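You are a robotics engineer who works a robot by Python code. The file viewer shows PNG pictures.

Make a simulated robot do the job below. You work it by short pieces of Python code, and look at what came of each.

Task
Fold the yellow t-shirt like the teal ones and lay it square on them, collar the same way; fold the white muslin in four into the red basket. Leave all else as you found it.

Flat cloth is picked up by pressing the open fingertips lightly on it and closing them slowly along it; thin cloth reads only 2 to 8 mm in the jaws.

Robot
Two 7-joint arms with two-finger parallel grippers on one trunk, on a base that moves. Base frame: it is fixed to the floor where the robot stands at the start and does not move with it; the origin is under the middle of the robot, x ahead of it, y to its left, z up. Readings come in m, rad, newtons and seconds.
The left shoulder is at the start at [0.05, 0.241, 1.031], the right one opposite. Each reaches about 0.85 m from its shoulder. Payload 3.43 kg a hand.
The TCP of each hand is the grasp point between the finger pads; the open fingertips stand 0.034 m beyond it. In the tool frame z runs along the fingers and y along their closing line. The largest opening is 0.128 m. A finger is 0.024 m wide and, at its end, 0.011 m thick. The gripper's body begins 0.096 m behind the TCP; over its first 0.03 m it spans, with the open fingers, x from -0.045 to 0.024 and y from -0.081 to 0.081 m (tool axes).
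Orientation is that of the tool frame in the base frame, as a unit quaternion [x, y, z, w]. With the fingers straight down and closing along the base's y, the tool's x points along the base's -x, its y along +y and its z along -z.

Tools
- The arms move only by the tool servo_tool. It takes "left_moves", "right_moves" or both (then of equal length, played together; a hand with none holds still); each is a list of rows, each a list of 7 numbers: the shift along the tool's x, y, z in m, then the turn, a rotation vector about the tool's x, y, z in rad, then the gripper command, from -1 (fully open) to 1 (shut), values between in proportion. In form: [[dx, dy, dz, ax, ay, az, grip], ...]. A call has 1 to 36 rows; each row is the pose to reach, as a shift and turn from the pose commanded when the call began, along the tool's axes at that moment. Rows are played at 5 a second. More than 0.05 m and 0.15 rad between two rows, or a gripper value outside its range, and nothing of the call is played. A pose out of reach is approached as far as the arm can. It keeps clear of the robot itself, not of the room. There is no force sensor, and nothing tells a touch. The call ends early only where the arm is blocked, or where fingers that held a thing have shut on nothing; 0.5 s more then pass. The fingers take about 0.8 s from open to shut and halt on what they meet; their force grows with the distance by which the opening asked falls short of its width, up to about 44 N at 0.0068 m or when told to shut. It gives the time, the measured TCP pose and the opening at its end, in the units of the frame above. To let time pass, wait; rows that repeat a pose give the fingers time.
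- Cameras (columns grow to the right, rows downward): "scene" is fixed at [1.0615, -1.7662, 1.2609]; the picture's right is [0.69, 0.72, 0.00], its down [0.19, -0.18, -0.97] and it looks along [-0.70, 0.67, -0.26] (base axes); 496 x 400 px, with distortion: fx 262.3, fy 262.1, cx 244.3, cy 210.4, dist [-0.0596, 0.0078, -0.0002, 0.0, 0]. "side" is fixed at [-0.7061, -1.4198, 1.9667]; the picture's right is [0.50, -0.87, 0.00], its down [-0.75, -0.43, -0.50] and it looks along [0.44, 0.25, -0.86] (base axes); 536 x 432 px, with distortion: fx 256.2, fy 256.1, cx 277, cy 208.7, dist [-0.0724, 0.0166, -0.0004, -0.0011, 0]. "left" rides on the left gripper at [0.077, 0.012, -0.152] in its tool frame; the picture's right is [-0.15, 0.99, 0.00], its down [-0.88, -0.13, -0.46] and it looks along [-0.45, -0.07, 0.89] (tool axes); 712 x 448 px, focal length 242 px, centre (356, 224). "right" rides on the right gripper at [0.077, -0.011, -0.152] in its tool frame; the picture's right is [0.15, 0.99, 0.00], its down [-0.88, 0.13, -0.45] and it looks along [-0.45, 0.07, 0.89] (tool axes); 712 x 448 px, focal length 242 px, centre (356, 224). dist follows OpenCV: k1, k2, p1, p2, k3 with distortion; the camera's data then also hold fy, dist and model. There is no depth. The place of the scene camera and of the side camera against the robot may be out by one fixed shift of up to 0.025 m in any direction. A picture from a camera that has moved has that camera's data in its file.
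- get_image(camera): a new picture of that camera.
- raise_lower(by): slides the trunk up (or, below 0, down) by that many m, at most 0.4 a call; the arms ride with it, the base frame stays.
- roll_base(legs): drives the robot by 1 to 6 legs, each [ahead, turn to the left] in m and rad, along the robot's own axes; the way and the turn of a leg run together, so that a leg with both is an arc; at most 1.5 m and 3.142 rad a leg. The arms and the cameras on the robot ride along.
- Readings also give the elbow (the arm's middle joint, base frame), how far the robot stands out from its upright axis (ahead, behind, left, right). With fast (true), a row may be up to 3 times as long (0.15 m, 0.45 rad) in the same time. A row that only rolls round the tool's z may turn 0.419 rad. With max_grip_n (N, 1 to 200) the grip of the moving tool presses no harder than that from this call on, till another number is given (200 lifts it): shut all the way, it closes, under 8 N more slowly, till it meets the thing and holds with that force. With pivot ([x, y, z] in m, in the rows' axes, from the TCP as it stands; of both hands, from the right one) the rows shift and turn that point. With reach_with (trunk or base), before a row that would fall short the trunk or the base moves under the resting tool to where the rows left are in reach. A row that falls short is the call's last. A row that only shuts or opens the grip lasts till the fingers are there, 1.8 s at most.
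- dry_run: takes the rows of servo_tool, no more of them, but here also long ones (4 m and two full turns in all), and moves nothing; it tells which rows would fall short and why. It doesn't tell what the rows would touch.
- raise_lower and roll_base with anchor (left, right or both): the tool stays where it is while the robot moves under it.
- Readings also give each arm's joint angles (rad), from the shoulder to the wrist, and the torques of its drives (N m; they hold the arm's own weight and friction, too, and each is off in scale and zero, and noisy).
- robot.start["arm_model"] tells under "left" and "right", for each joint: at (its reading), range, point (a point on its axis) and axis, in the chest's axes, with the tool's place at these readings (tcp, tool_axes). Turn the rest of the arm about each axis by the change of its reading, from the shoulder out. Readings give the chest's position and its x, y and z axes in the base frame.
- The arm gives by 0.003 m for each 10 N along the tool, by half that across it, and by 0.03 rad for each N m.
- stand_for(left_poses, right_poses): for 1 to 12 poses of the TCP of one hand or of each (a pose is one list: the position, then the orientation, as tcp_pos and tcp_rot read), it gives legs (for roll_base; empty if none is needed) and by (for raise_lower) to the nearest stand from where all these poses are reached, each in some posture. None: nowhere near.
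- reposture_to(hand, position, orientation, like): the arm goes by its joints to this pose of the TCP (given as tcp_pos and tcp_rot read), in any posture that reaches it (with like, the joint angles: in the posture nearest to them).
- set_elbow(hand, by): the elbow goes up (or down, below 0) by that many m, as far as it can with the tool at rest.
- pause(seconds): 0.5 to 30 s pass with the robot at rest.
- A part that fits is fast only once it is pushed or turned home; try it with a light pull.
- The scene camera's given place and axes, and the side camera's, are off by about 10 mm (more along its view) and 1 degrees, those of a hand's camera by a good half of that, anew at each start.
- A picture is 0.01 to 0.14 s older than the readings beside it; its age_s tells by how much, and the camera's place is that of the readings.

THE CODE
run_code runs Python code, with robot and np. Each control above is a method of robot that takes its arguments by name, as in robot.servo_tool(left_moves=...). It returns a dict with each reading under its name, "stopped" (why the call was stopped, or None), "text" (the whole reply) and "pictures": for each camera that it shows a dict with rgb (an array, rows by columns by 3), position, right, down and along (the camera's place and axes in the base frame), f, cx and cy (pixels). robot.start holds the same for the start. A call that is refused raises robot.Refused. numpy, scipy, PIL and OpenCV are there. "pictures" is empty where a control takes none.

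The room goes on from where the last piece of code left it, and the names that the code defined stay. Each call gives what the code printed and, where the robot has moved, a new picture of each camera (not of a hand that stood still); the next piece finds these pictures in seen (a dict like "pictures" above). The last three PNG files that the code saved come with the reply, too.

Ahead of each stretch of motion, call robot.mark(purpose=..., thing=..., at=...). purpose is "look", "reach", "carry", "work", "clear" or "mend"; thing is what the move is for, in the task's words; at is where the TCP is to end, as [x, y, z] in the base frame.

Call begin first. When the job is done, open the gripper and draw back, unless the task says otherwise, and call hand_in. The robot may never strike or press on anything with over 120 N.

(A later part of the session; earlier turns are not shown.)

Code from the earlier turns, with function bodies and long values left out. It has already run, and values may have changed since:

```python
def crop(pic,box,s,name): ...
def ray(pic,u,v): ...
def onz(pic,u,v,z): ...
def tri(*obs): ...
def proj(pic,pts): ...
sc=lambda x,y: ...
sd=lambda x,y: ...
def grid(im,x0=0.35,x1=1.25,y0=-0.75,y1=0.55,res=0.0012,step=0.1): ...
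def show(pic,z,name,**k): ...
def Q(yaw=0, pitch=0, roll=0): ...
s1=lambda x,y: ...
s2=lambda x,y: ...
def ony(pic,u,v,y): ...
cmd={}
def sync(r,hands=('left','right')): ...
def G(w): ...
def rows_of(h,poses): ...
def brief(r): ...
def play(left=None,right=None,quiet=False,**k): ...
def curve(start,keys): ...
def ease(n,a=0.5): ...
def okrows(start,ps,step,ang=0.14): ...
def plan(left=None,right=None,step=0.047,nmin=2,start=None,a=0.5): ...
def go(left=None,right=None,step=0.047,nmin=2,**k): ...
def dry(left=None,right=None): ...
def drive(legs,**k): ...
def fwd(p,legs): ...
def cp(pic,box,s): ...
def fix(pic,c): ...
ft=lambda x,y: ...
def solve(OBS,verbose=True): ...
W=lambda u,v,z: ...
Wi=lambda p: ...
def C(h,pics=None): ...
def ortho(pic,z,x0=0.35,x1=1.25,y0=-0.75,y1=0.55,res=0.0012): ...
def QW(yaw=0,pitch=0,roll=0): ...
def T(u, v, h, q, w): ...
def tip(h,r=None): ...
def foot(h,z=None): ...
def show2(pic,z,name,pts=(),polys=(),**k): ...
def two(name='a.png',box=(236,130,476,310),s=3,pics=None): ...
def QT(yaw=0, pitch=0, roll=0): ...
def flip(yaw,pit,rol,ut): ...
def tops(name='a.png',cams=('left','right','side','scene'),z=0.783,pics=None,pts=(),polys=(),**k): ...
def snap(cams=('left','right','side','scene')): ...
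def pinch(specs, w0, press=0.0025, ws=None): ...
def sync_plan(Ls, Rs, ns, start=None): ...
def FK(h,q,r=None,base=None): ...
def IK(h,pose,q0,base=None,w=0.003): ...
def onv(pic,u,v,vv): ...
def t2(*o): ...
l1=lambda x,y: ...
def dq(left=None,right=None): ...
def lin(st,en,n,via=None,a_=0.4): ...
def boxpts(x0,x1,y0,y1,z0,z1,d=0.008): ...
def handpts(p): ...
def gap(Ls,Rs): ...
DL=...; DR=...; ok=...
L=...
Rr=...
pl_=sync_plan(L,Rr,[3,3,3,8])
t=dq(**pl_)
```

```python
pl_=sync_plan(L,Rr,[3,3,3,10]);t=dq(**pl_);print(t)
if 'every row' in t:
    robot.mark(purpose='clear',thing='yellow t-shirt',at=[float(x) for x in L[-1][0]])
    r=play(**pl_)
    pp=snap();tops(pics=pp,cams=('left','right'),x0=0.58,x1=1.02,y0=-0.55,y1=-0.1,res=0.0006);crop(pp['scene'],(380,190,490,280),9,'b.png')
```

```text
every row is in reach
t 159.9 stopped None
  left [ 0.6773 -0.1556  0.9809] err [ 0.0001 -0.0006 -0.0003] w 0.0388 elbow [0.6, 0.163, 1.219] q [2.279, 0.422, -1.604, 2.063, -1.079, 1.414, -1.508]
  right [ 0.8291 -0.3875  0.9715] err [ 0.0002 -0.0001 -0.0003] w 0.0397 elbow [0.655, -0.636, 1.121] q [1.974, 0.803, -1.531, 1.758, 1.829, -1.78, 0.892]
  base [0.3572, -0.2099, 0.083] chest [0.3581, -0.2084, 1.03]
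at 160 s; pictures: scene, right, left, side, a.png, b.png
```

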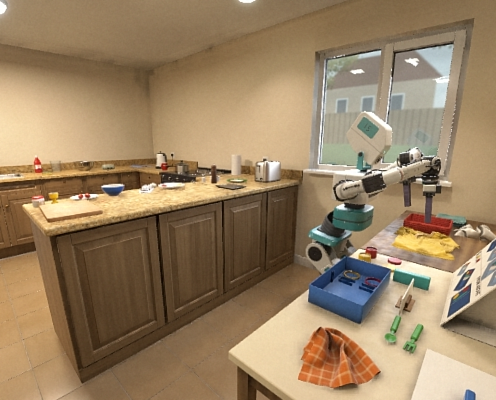

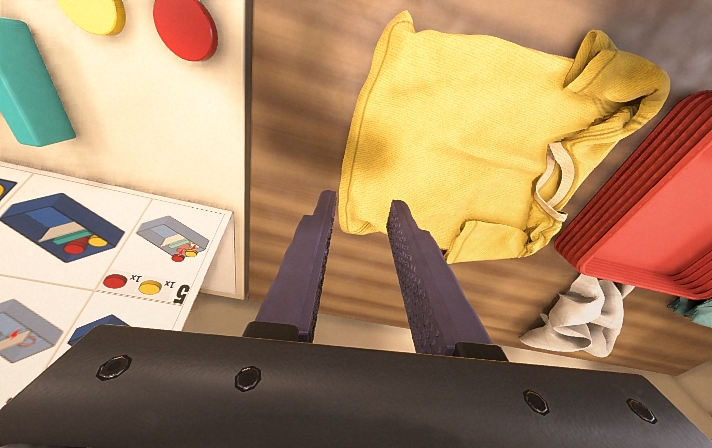

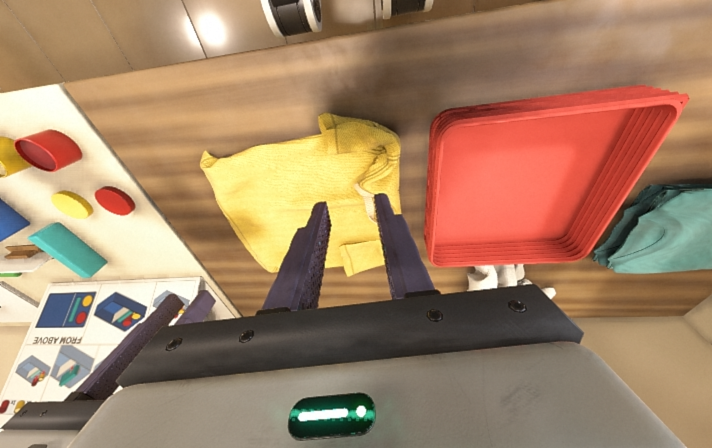

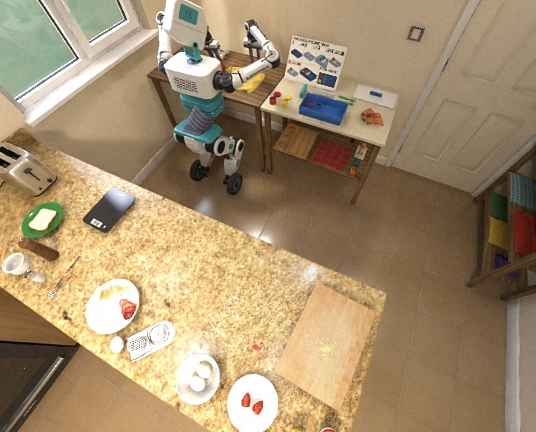

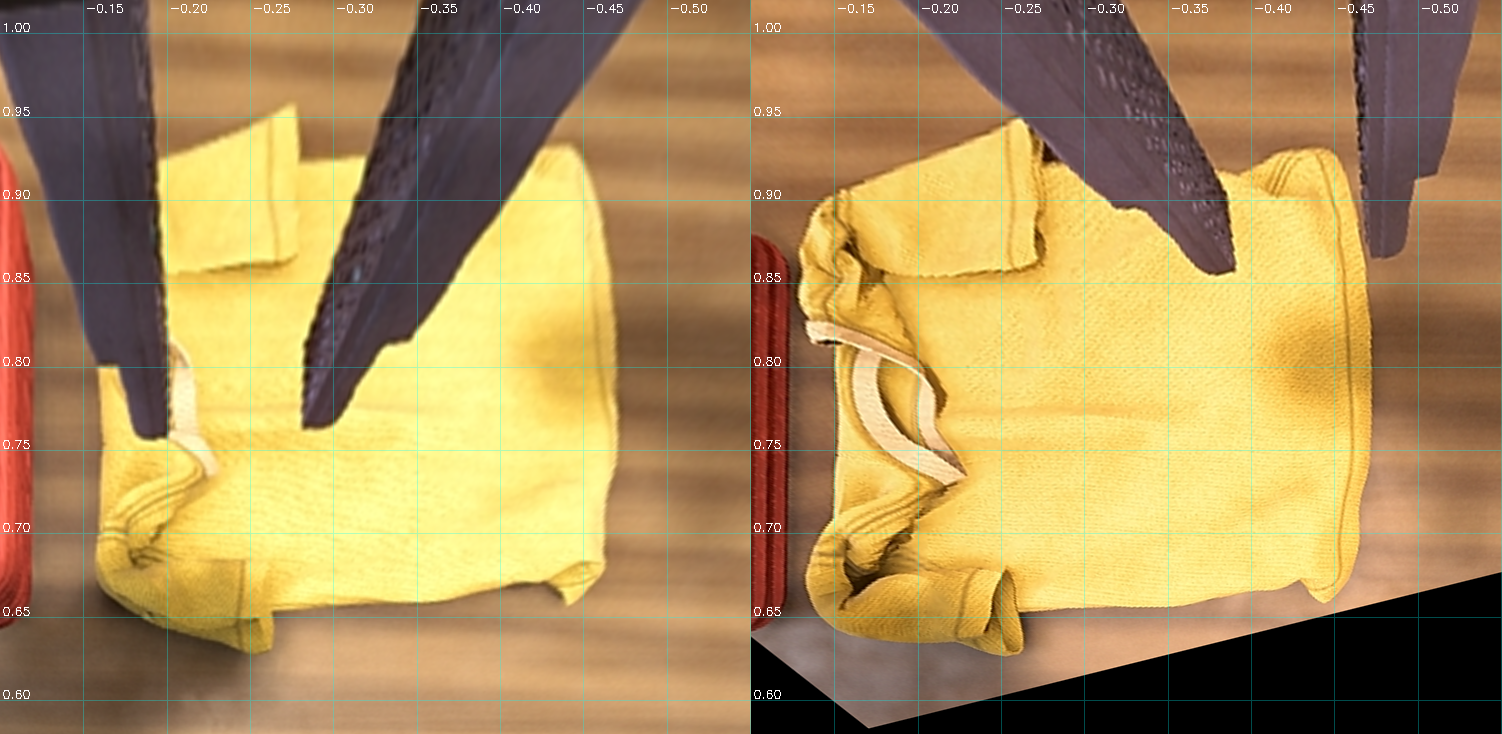

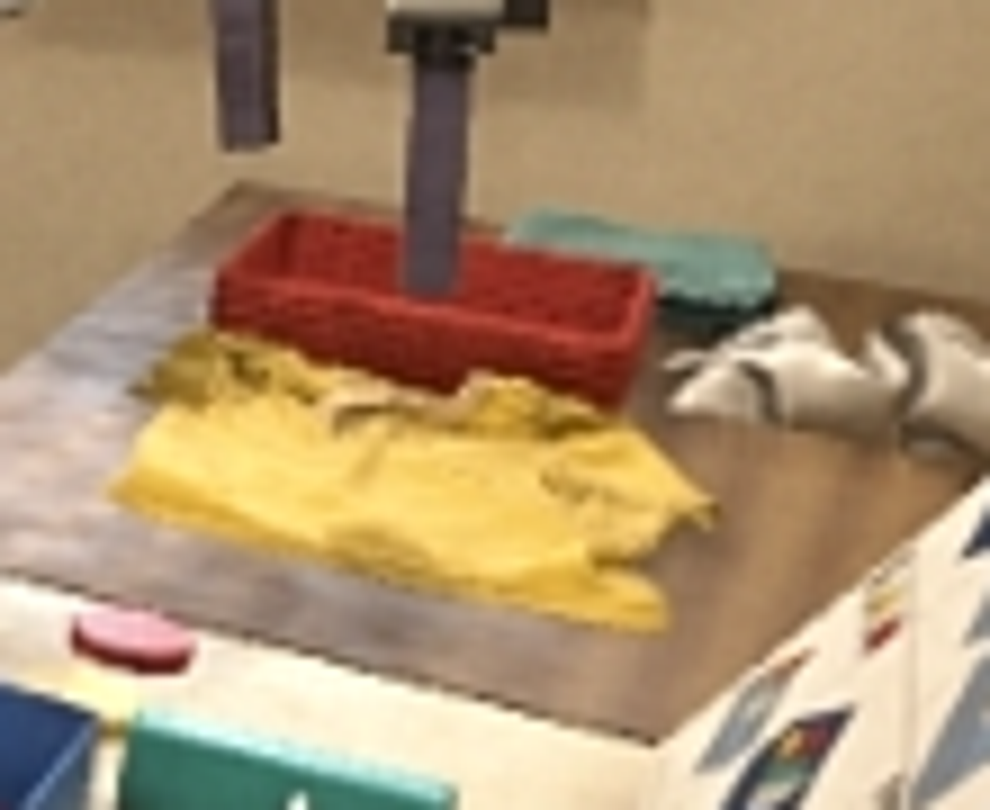

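```python
Jp=dict(seen)
crop(Jp['right'],(330,0,450,250),4,'a.png')
crop(Jp['left'],(190,130,290,230),8,'b.png')
qa=QW(-0.785,0.5);qb=QT(0.785,0)
a=(0.682,-0.437);b=(0.908,-0.437)
ha=0.002+0.012*np.sin(0.5);hb=0.002
KL=[T(*a,0.06,qa,0.04),T(*a,ha,qa,0.04),T(0.665,-0.40,0.10,QT(-0.5,0.25,-0.25),0),T(0.655,-0.28,0.30,QT(-0.15,0.05,-0.1),0),T(0.655,-0.18,0.42,QT(0,0,0),0),T(0.655,-0.16,0.385,QT(0,0,0),0),T(0.655,-0.33,0.21,QT(-0.2,0.1,-0.15),0)]
for pr,rl in ((0.4,0.3),(0.5,0.4),(0.5,0.6)):
    KR=[T(*b,0.06,qb,0.04),T(*b,hb,qb,0.04),T(0.905,-0.40,0.10,QT(0.5,0.15,0.1),0),T(0.905,-0.28,0.30,QT(0.15,pr*.8,rl*.7),0),T(0.905,-0.18,0.42,QT(0,pr,rl),0),T(0.905,-0.16,0.385,QT(0,pr,rl),0),T(0.905,-0.33,0.21,QT(0.2,pr*.6,rl*.6),0)]
    print(pr,rl,dq(left=KL,right=KR),gap(KL,KR))
```

```text
0.4 0.3 left hand would fall short: row 4, 5, 6 (row 4: the arm would meet the robot's body; short by 0.016 m and 0.035 rad; another posture of the arm reaches the last pose; with reach_with the robot looks for a place from which the rows are in reach)
right hand would fall short: row 5 (row 5: the arm would meet the robot's body; short by 0.015 m and 0.017 rad; another posture of the arm reaches the last pose; with reach_with the robot looks for a place from which the rows are in reach) [0.116 0.116 0.118 0.052 0.03  0.03  0.077]
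0.5 0.4 left hand would fall short: row 4, 5, 6, 7 (row 4: the arm would meet the robot's body; short by 0.016 m and 0.035 rad; another posture of the arm reaches the last pose; with reach_with the robot looks for a place from which the rows are in reach) [0.116 0.116 0.118 0.039 0.015 0.015 0.067]
0.5 0.6 left hand would fall short: row 4, 5, 6, 7 (row 4: the arm would meet the robot's body; short by 0.016 m and 0.035 rad; another posture of the arm reaches the last pose; with reach_with the robot looks for a place from which the rows are in reach) [0.116 0.116 0.118 0.042 0.015 0.015 0.07 ]
at 160 s; pictures: scene, side, a.png, b.png
```

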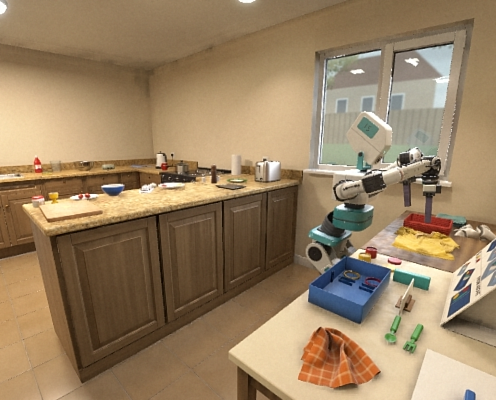

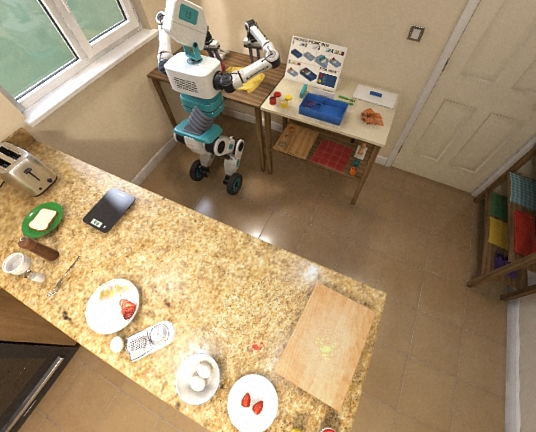

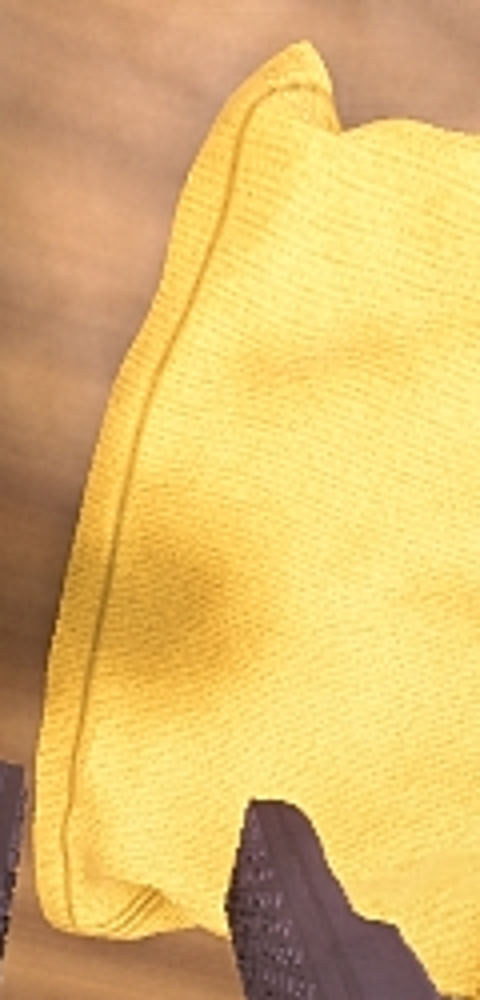

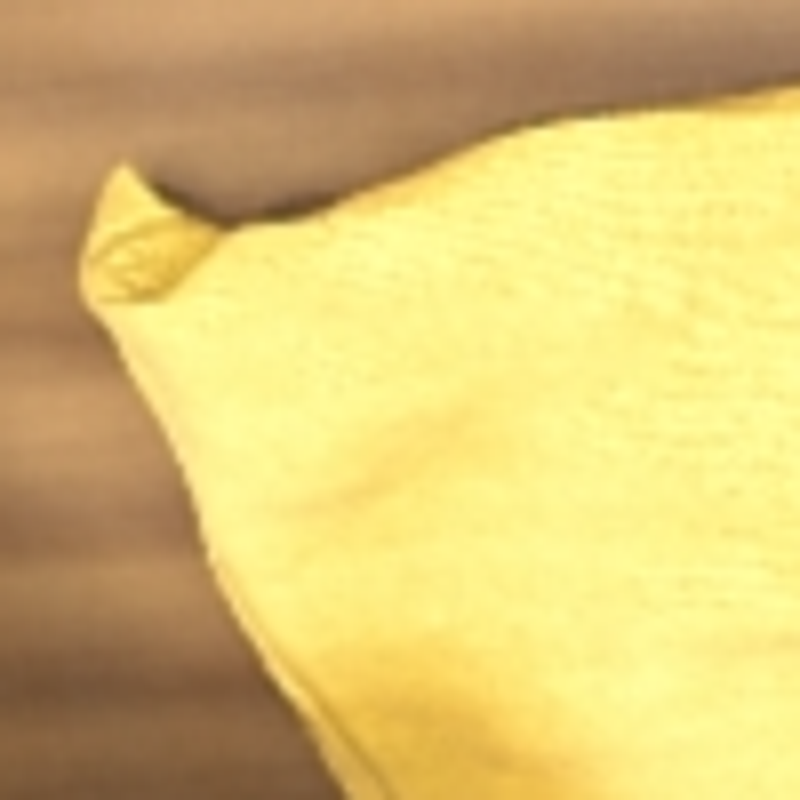

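```python
qa=QT(1.57);qb=QT(1.57)
a=(0.884,-0.260);b=(0.912,-0.437)
n=9
Lp=lin(cmd['left'],T(0.883,-0.258,0.045,qa,0.032),n,via=T(0.80,-0.235,0.13,QT(0.9,0.08,-0.05),0.035))
Rp=lin(cmd['right'],T(0.91,-0.44,0.045,qb,0.042),n,via=T(0.87,-0.455,0.12,QT(0.95,0.04,0),0.042))
dnL=[T(*a,h,qa,0.032) for h in (0.025,0.012,0.006,0.004)];dnR=[T(*b,h,qb,0.042) for h in (0.025,0.010,0.003,0.0005)]
UL=[T(0.875,-0.258,0.10,QT(1.25,0.05,-0.05),0),T(0.77,-0.26,0.30,QT(0.7,0.05,-0.25),0),T(0.62,-0.262,0.465,QT(0.4,0,-0.4),0)]
UR=[T(0.89,-0.47,0.06,QT(1.57,0.05,0.05),0),T(0.77,-0.515,0.215,QT(1.57,0.1,0.1),0),T(0.62,-0.527,0.375,QT(1.57,0.1,0.15),0)]
print(gap(Lp+dnL+UL,Rp+dnR+UR))
t=dq(left=Lp+dnL+UL,right=Rp+dnR+UR);print(t)
if 'every row' in t:
    robot.mark(purpose='mend',thing='yellow t-shirt',at=[float(x) for x in dnL[-1][0]])
    r=play(left=Lp,right=Rp,fast=True,quiet=True)
    r=play(left=dnL,right=dnR)
    print(tip('left'),tip('right'))
    pp=snap(('left','right'));two(pics=pp,name='b.png')
```

```text
[0.108 0.108 0.097 0.075 0.072 0.051 0.04  0.041 0.037 0.032 0.032 0.032 0.032 0.082 0.19  0.223]
right hand would fall short: row 16 (row 16: joint 1, 6 at its end (1 is at the shoulder); short by 0.028 m and 0.0 rad; another posture of the arm reaches the last pose; with reach_with the robot looks for a place from which the rows are in reach)
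at 160 s; pictures: scene, side
```

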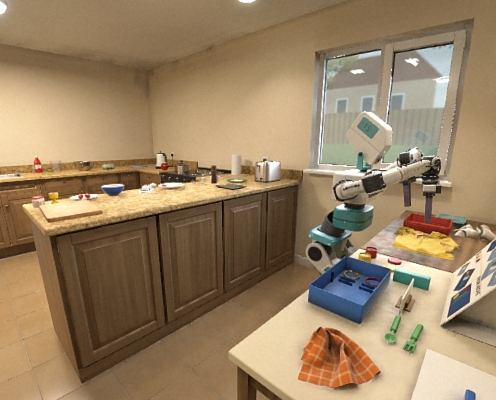

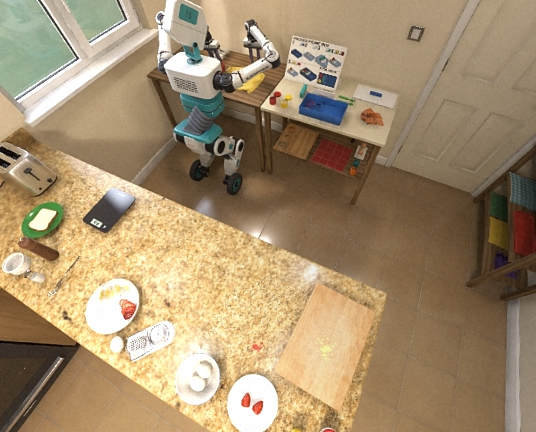

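```python
ok=None
for pr,rl in ((0.1,0.45),(0.3,0.4),(0.35,0.15),(0.5,0.3)):
    UR=[T(0.89,-0.47,0.06,QT(1.57,0.05,0.05),0),T(0.77,-0.515,0.215,QT(1.57,pr*0.6,rl*0.6),0),T(0.62,-0.527,0.375,QT(1.57,pr,rl),0)]
    t=dq(left=Lp+dnL+UL,right=Rp+dnR+UR);print(pr,rl,t)
    if 'every row' in t: ok=1;break
if ok:
    robot.mark(purpose='mend',thing='yellow t-shirt',at=[float(x) for x in dnL[-1][0]])
    r=play(left=Lp,right=Rp,fast=True,quiet=True)
    r=play(left=dnL,right=dnR)
    print(tip('left'),tip('right'))
    pp=snap(('left','right'));two(pics=pp,name='b.png')
```

```text
0.1 0.45 every row is in reach
t 164.2 stopped None
  left [ 0.9012 -0.1916  0.8186] err [-0.0002 -0.0004  0.0026] w 0.0329 elbow [0.688, 0.013, 1.109] q [1.861, -0.094, -2.059, 0.942, -1.023, 1.351, -0.674]
  right [ 0.9426 -0.3654  0.816 ] err [-0.0003  0.0002  0.0035] w 0.0395 elbow [0.715, -0.562, 1.046] q [1.632, 0.534, -1.606, 1.225, 1.627, -1.581, -0.873]
  base [0.3572, -0.2099, 0.083] chest [0.3572, -0.2083, 1.0297]
[ 0.8839 -0.2604  0.0066] [ 0.9118 -0.4366  0.004 ]
at 164 s; pictures: scene, right, left, side, b.png
```

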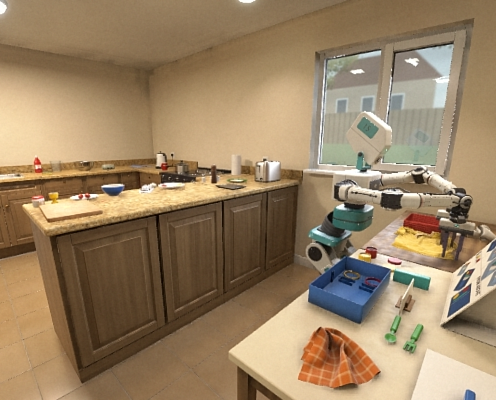

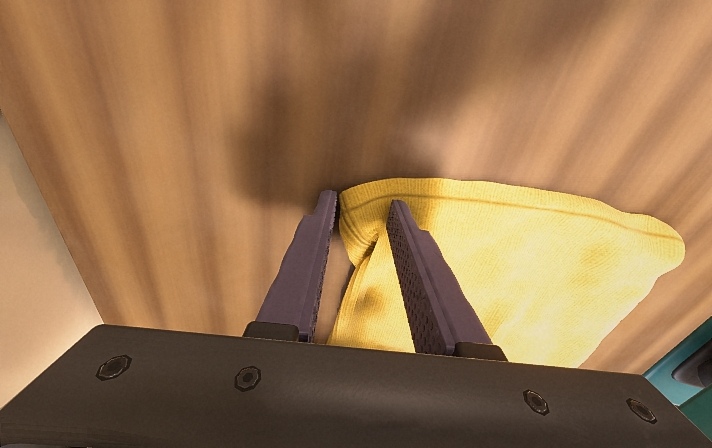

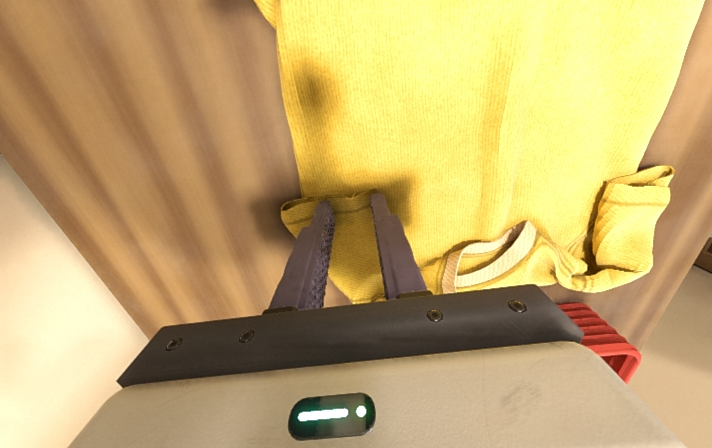

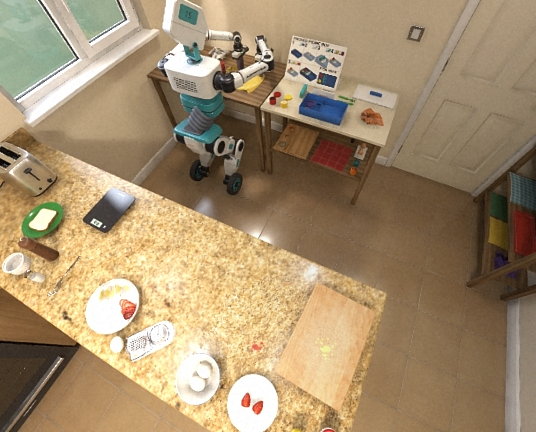

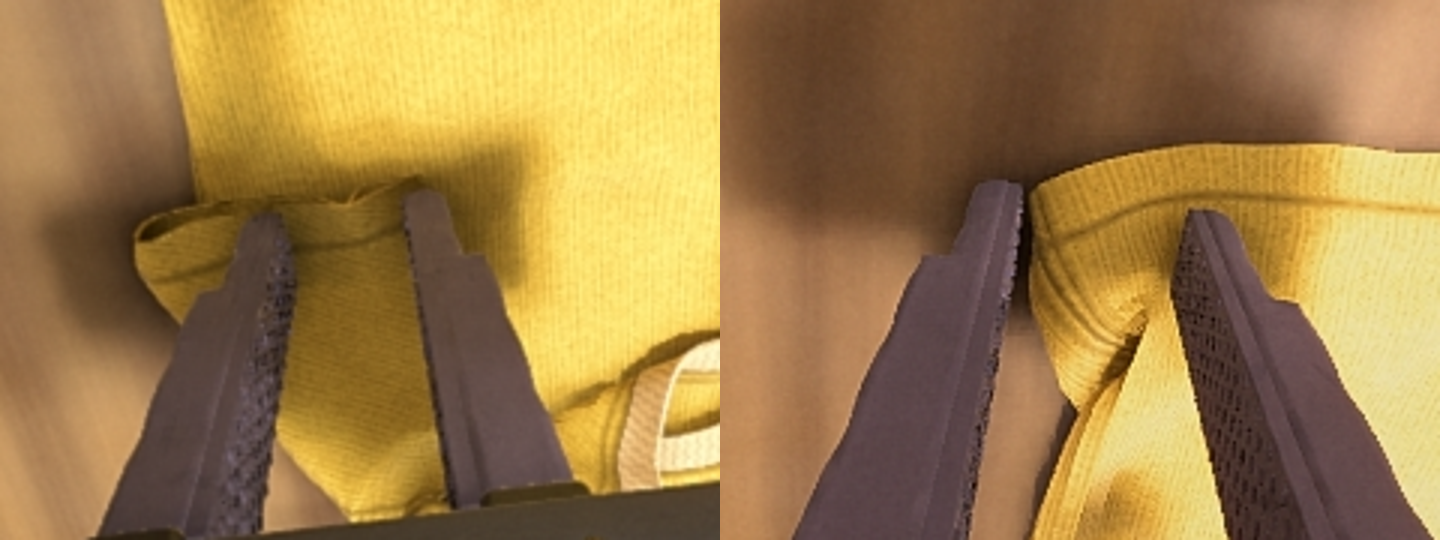

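```python
r=play(left=[T(*a,0.0045,qa,w) for w in (0.022,0.013,0)],right=[T(*b,0.001,qb,w) for w in (0.028,0.015,0)])
if min(r['left_gripper_width'],r['right_gripper_width'])>0.0018:
    pl_=sync_plan(UL,UR,[5,8,8])
    robot.mark(purpose='mend',thing='yellow t-shirt',at=[float(x) for x in UL[-1][0]])
    r=play(left=pl_['left'][:5],right=pl_['right'][:5])
    pp=snap();two(pics=pp,name='b.png',box=(156,60,556,340),s=2)
```

```text
t 166.5 stopped None
  left [ 0.9014 -0.1914  0.8188] err [ 0.     -0.0002  0.0023] w 0.0042 elbow [0.688, 0.012, 1.108] q [1.861, -0.098, -2.059, 0.935, -1.023, 1.358, -0.67]
  right [ 0.9425 -0.3653  0.8161] err [-0.0004  0.0003  0.0031] w 0.0032 elbow [0.715, -0.562, 1.046] q [1.63, 0.534, -1.604, 1.225, 1.627, -1.583, -0.876]
  base [0.3572, -0.2099, 0.083] chest [0.3574, -0.2083, 1.0297]
t 168.0 stopped None
  left [ 0.8898 -0.1909  0.9119] err [-0.0006 -0.0025 -0.    ] w 0.0042 elbow [0.672, 0.041, 1.156] q [2.014, 0.0, -1.927, 1.058, -1.023, 1.435, -0.932]
  right [ 0.9216 -0.3991  0.8728] err [-0.0004  0.0029  0.0009] w 0.0032 elbow [0.688, -0.61, 1.064] q [1.705, 0.709, -1.529, 1.41, 1.662, -1.639, -0.857]
  base [0.3572, -0.2099, 0.083] chest [0.3583, -0.2084, 1.0297]
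at 168 s; pictures: scene, right, left, side, b.png
```

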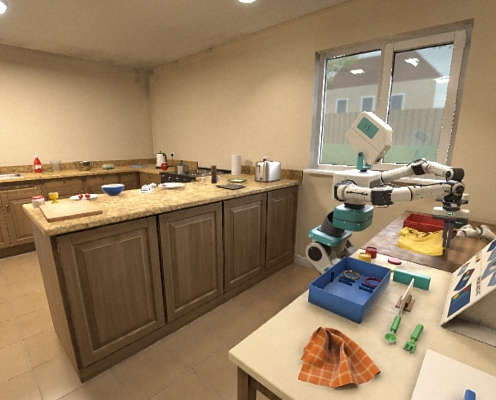

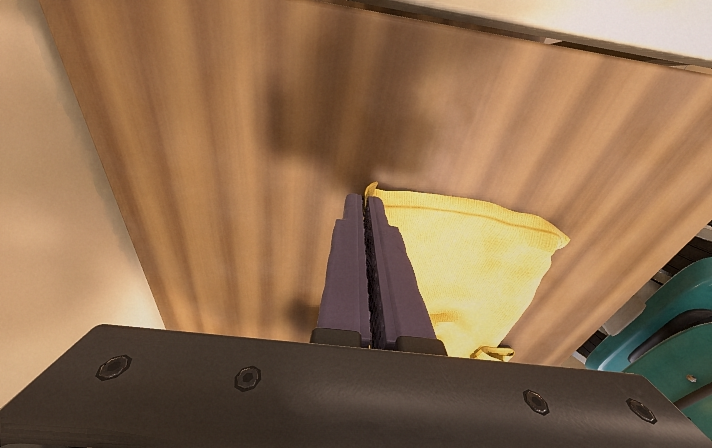

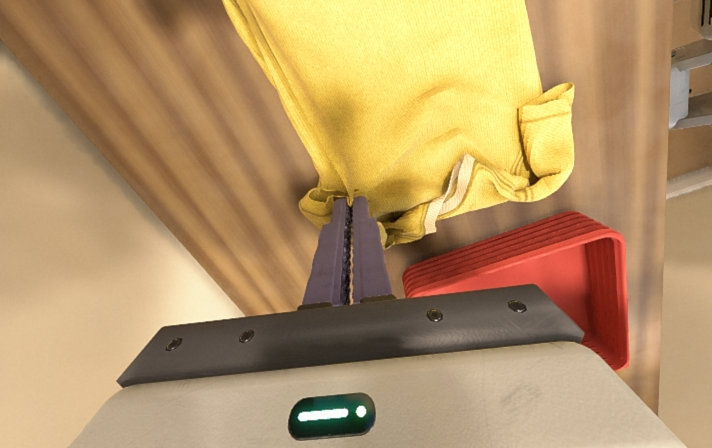

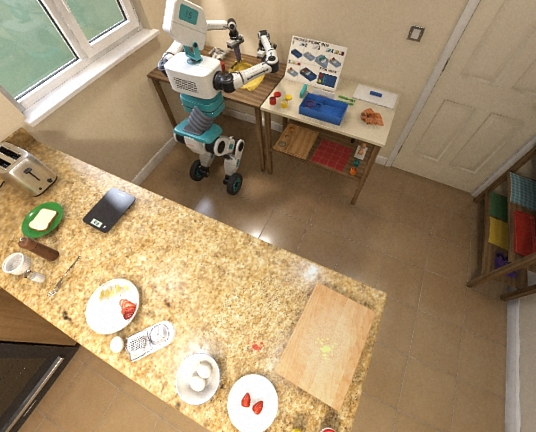

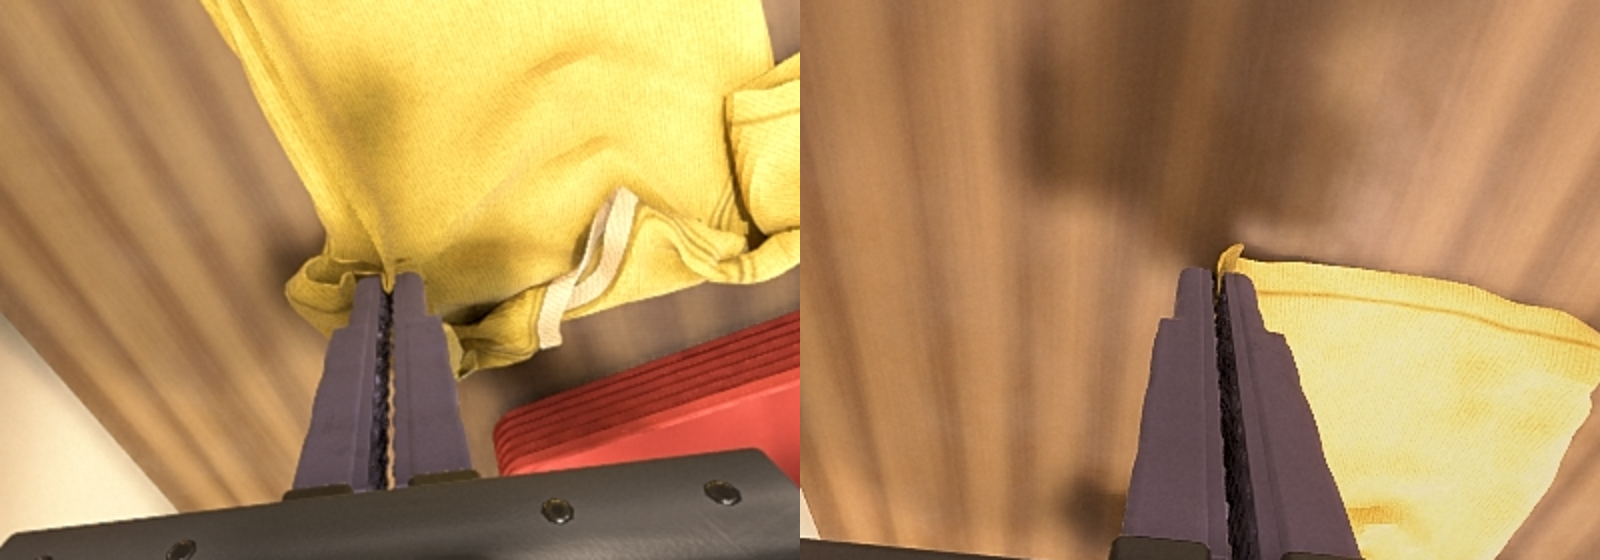

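```python
robot.mark(purpose='mend',thing='yellow t-shirt',at=[float(x) for x in T(0.88,-0.255,0.125,QT(1.2,0.05,-0.05),0)[0]])
r=play(left=[T(0.875+0.001*i,-0.258,0.10+0.004*i,QT(1.25-0.008*i,0.05,-0.05),0) for i in range(1,7)],max_grip_n=2)
pp=snap();two(pics=pp,name='b.png',box=(156,60,556,340),s=2)
```

```text
t 169.9 stopped None
  left [ 0.8963 -0.1879  0.9358] err [-0.0001  0.     -0.0001] w 0.0047 elbow [0.67, 0.034, 1.16] q [2.026, -0.019, -1.901, 0.974, -1.014, 1.503, -1.025]
  right [ 0.9216 -0.4015  0.8718] err [-0.0004  0.0005 -0.0001] w 0.0032 elbow [0.688, -0.61, 1.064] q [1.705, 0.709, -1.532, 1.41, 1.655, -1.642, -0.853]
  base [0.3572, -0.2099, 0.083] chest [0.3581, -0.2084, 1.0297]
at 170 s; pictures: scene, left, side, b.png
```

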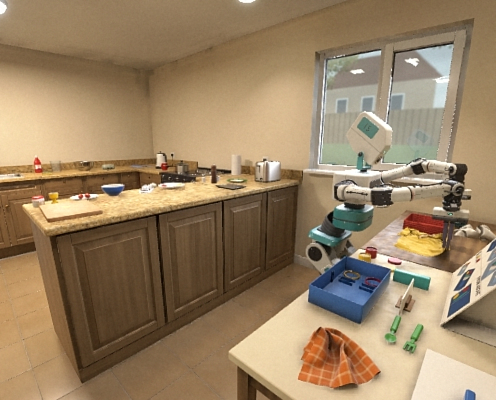

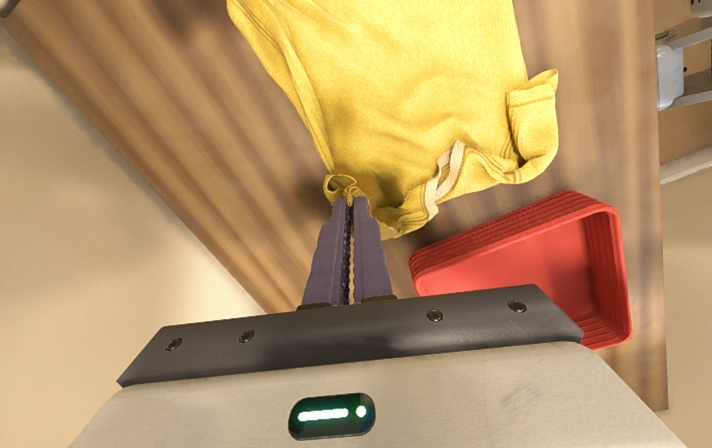

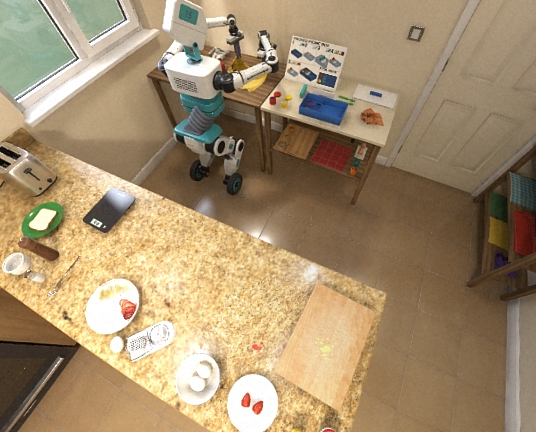

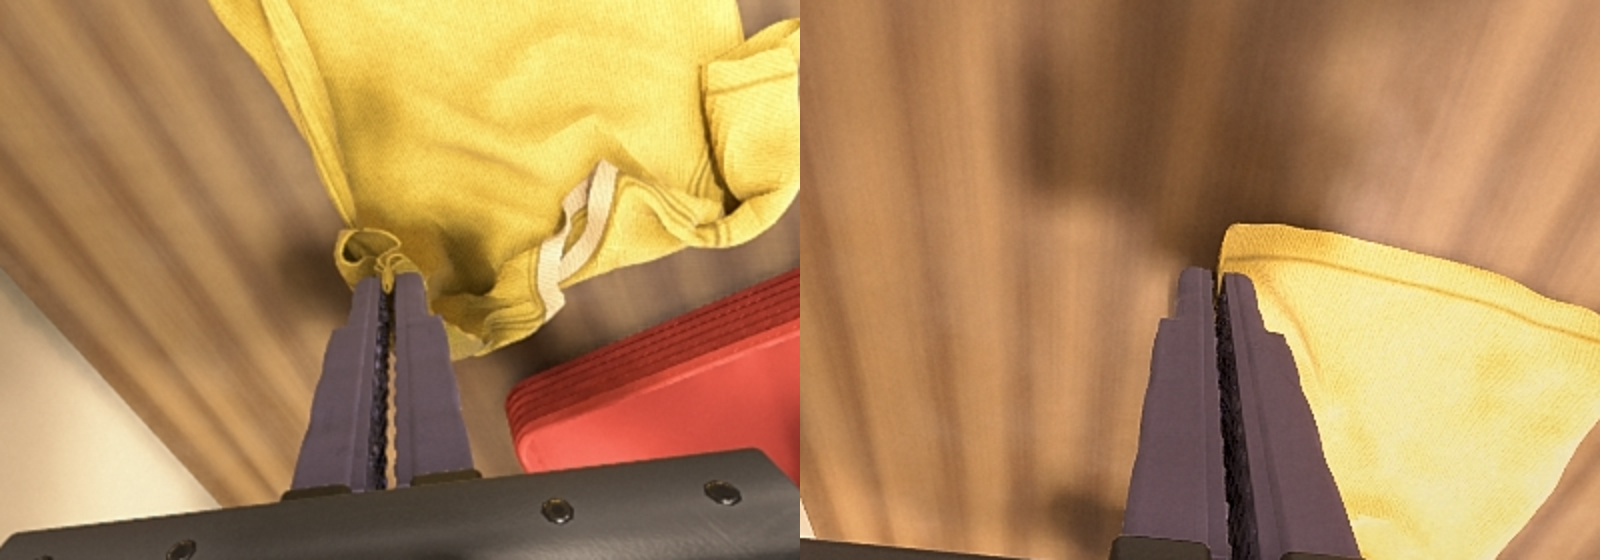

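```python
UL=[T(0.85,-0.26,0.18,QT(1.0,0.05,-0.13),0),T(0.76,-0.262,0.31,QT(0.7,0.05,-0.25),0),T(0.62,-0.265,0.455,QT(0.4,0,-0.4),0)]
UR=[T(0.865,-0.485,0.105,QT(1.57,0.05,0.12),0),T(0.765,-0.505,0.23,QT(1.57,0.07,0.27),0),T(0.62,-0.515,0.375,QT(1.57,0.1,0.45),0)]
pl_=sync_plan(UL,UR,[4,5,7]);t=dq(**pl_);print(t)
if 'every row' in t:
    robot.mark(purpose='mend',thing='yellow t-shirt',at=[float(x) for x in UL[-1][0]])
    r=play(**pl_,max_grip_n=25)
    pp=snap();crop(pp['scene'],(350,130,450,260),7,'a.png');crop(pp['side'],(190,10,290,110),9,'b.png')
```

```text
every row is in reach
t 173.5 stopped None
  left [ 0.6367 -0.2028  1.2646] err [-0.0008  0.0005  0.0003] w 0.0038 elbow [0.551, 0.103, 1.286] q [2.545, 0.236, -1.342, 1.155, -0.606, 1.838, -1.346]
  right [ 0.6556 -0.4808  1.1832] err [ 0.0001 -0.0001 -0.0003] w 0.0034 elbow [0.504, -0.716, 1.161] q [2.772, 1.161, -1.745, 1.642, 2.546, -2.012, -0.607]
  base [0.3572, -0.2099, 0.083] chest [0.3582, -0.2083, 1.0301]
at 174 s; pictures: scene, right, left, side, a.png, b.png
```

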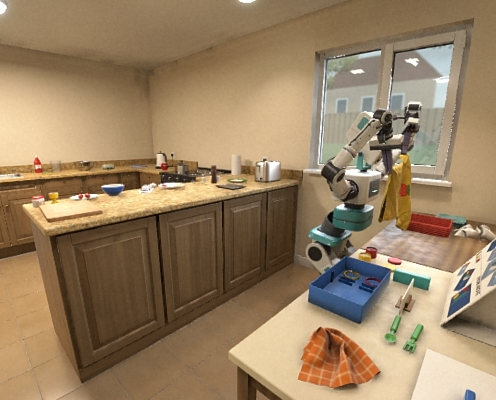

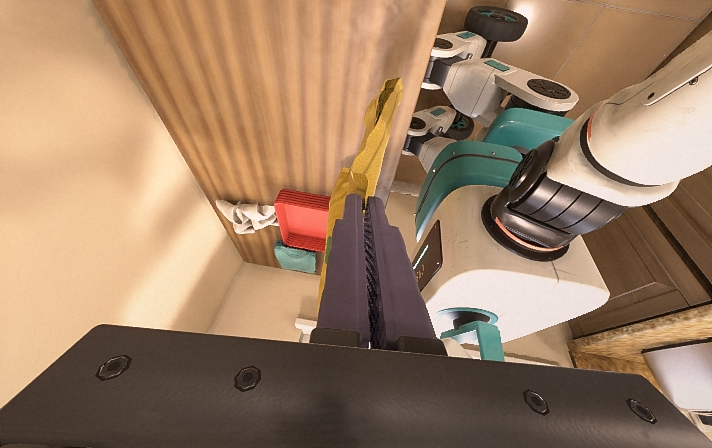

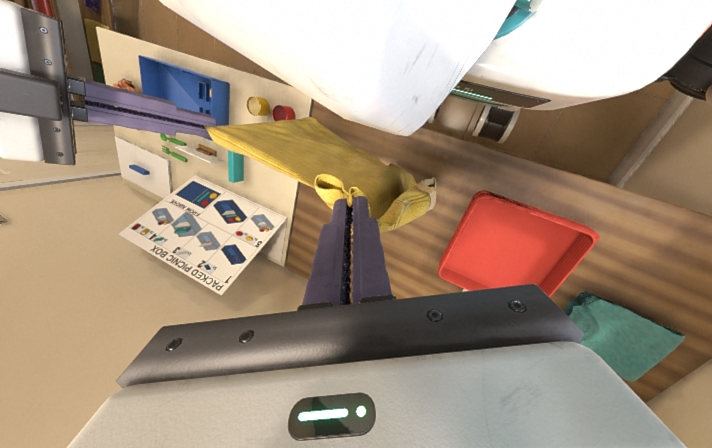

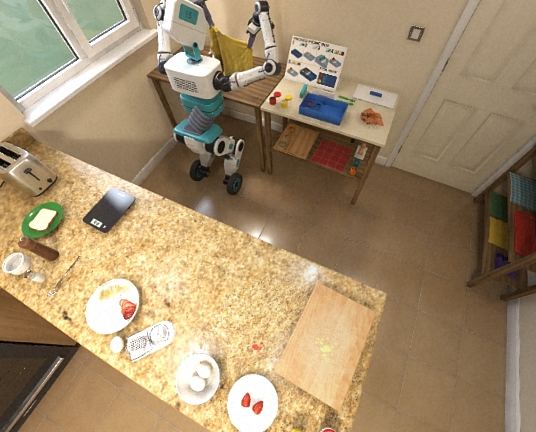

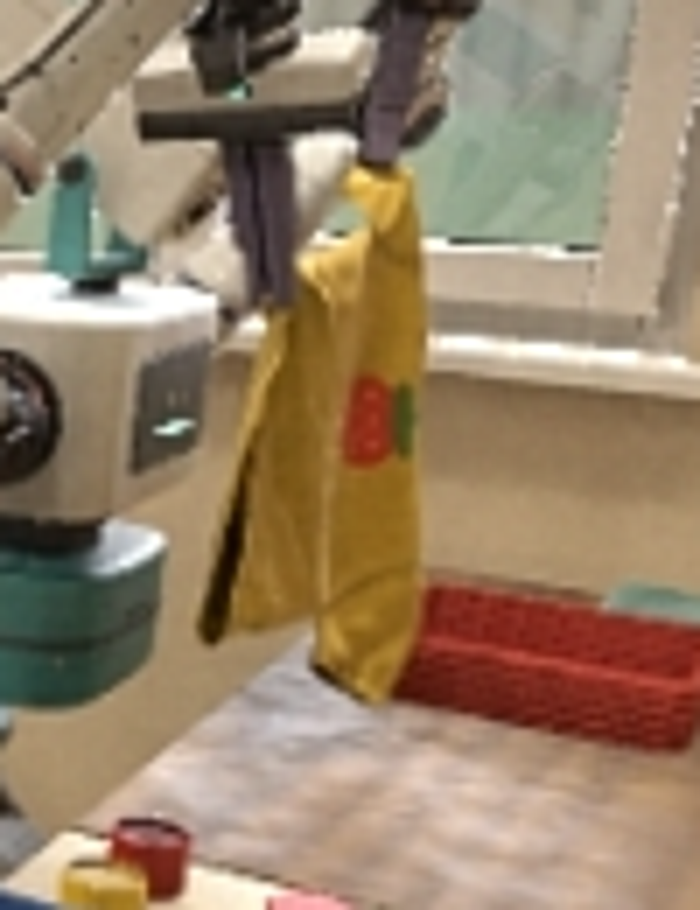

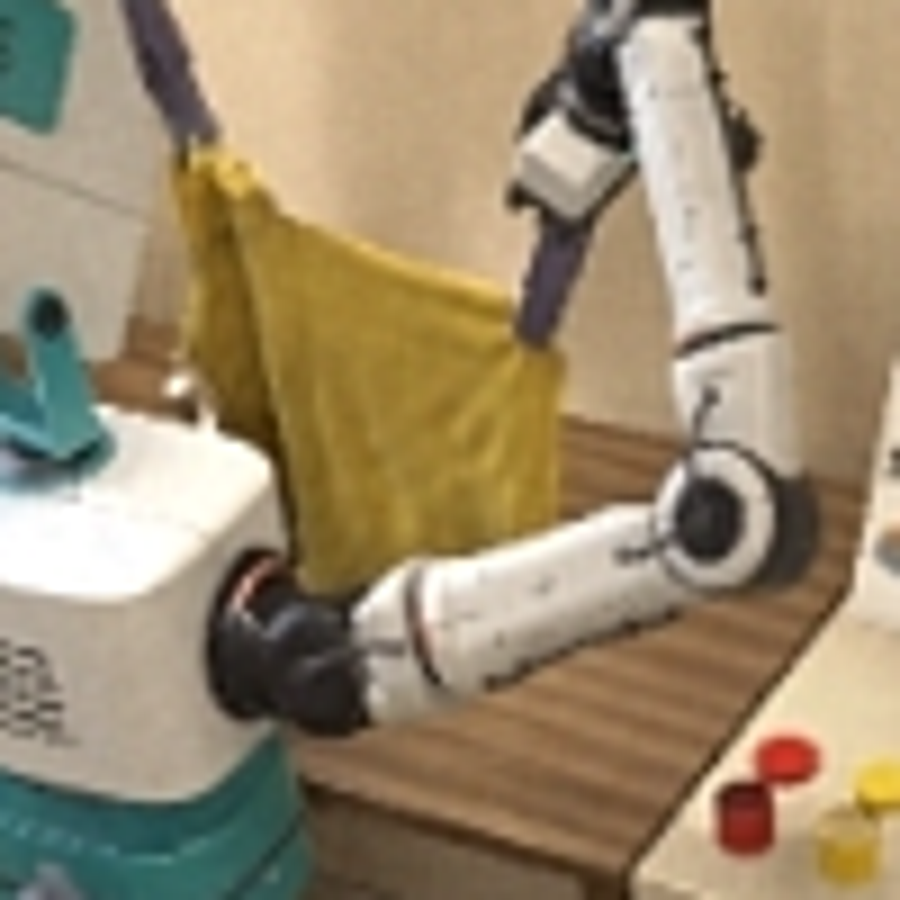

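```python
L=[T(0.61,-0.265,0.42,QT(0.4,0,-0.4),0),T(0.665,-0.265,0.36,QT(0.42,0.05,-0.36),0),T(0.82,-0.262,0.225,QT(0.47,0.2,-0.25),0),T(0.97,-0.26,0.115,QT(0.5,0.4,-0.12),0)]
Rr=[T(0.61,-0.516,0.34,QT(1.57,0.1,0.42),0),T(0.665,-0.518,0.28,QT(1.57,0.1,0.35),0),T(0.81,-0.52,0.15,QT(1.57,0.15,0.2),0),T(0.935,-0.52,0.055,QT(1.57,0.25,0.05),0)]
pl_=sync_plan(L,Rr,[2,3,7,8]);t=dq(**pl_);print(t)
if 'every row' in t:
    robot.mark(purpose='mend',thing='yellow t-shirt',at=[float(x) for x in L[-1][0]])
    r=play(**pl_)
    pp=snap();tops(pics=pp);crop(pp['scene'],(380,190,490,280),9,'b.png')
```

```text
left hand would fall short: row 3 (row 3: the arm would meet the robot's body; short by 0.012 m and 0.017 rad; another posture of the arm reaches the last pose; with reach_with the robot looks for a place from which the rows are in reach)
at 176 s; pictures: scene, side
```

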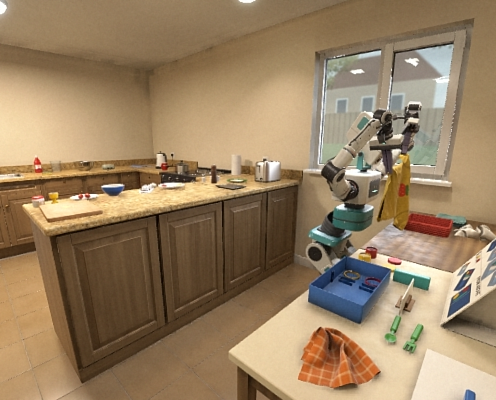

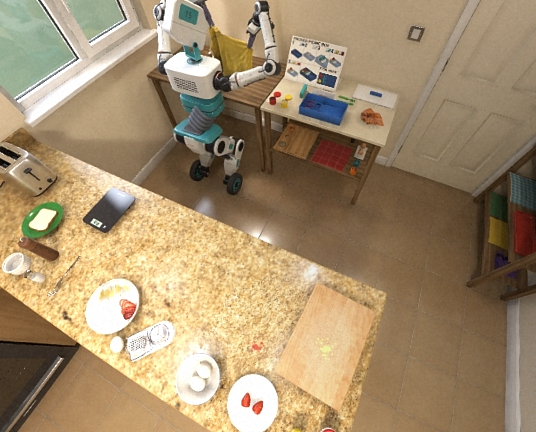

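```python
L[0]=T(0.627,-0.265,0.42,QT(0.4,-0.02,-0.4),0);L[1]=T(0.675,-0.265,0.355,QT(0.42,0.02,-0.36),0)
Rr[0]=T(0.627,-0.516,0.34,QT(1.57,0.1,0.42),0);Rr[1]=T(0.675,-0.518,0.275,QT(1.57,0.1,0.35),0)
pl_=sync_plan(L,Rr,[2,3,7,8]);t=dq(**pl_);print(t)
if 'every row' in t:
    robot.mark(purpose='mend',thing='yellow t-shirt',at=[float(x) for x in L[-1][0]])
    r=play(**pl_)
    pp=snap();tops(pics=pp);crop(pp['scene'],(380,190,490,280),9,'b.png')
```

```text
every row is in reach
t 180.2 stopped None
  left [ 0.9733 -0.1817  0.9231] err [-0.0003  0.0002 -0.001 ] w 0.0038 elbow [0.676, 0.058, 1.144] q [1.967, 0.058, -1.873, 1.094, -1.367, 1.206, -1.604]
  right [ 0.9642 -0.4484  0.8656] err [ 0.0002  0.0004 -0.0003] w 0.0034 elbow [0.659, -0.633, 1.115] q [1.984, 0.785, -2.007, 1.44, 1.777, -1.246, -0.962]
  base [0.3572, -0.2099, 0.083] chest [0.3579, -0.2084, 1.0298]
at 181 s; pictures: scene, right, left, side, a.png, b.png
```

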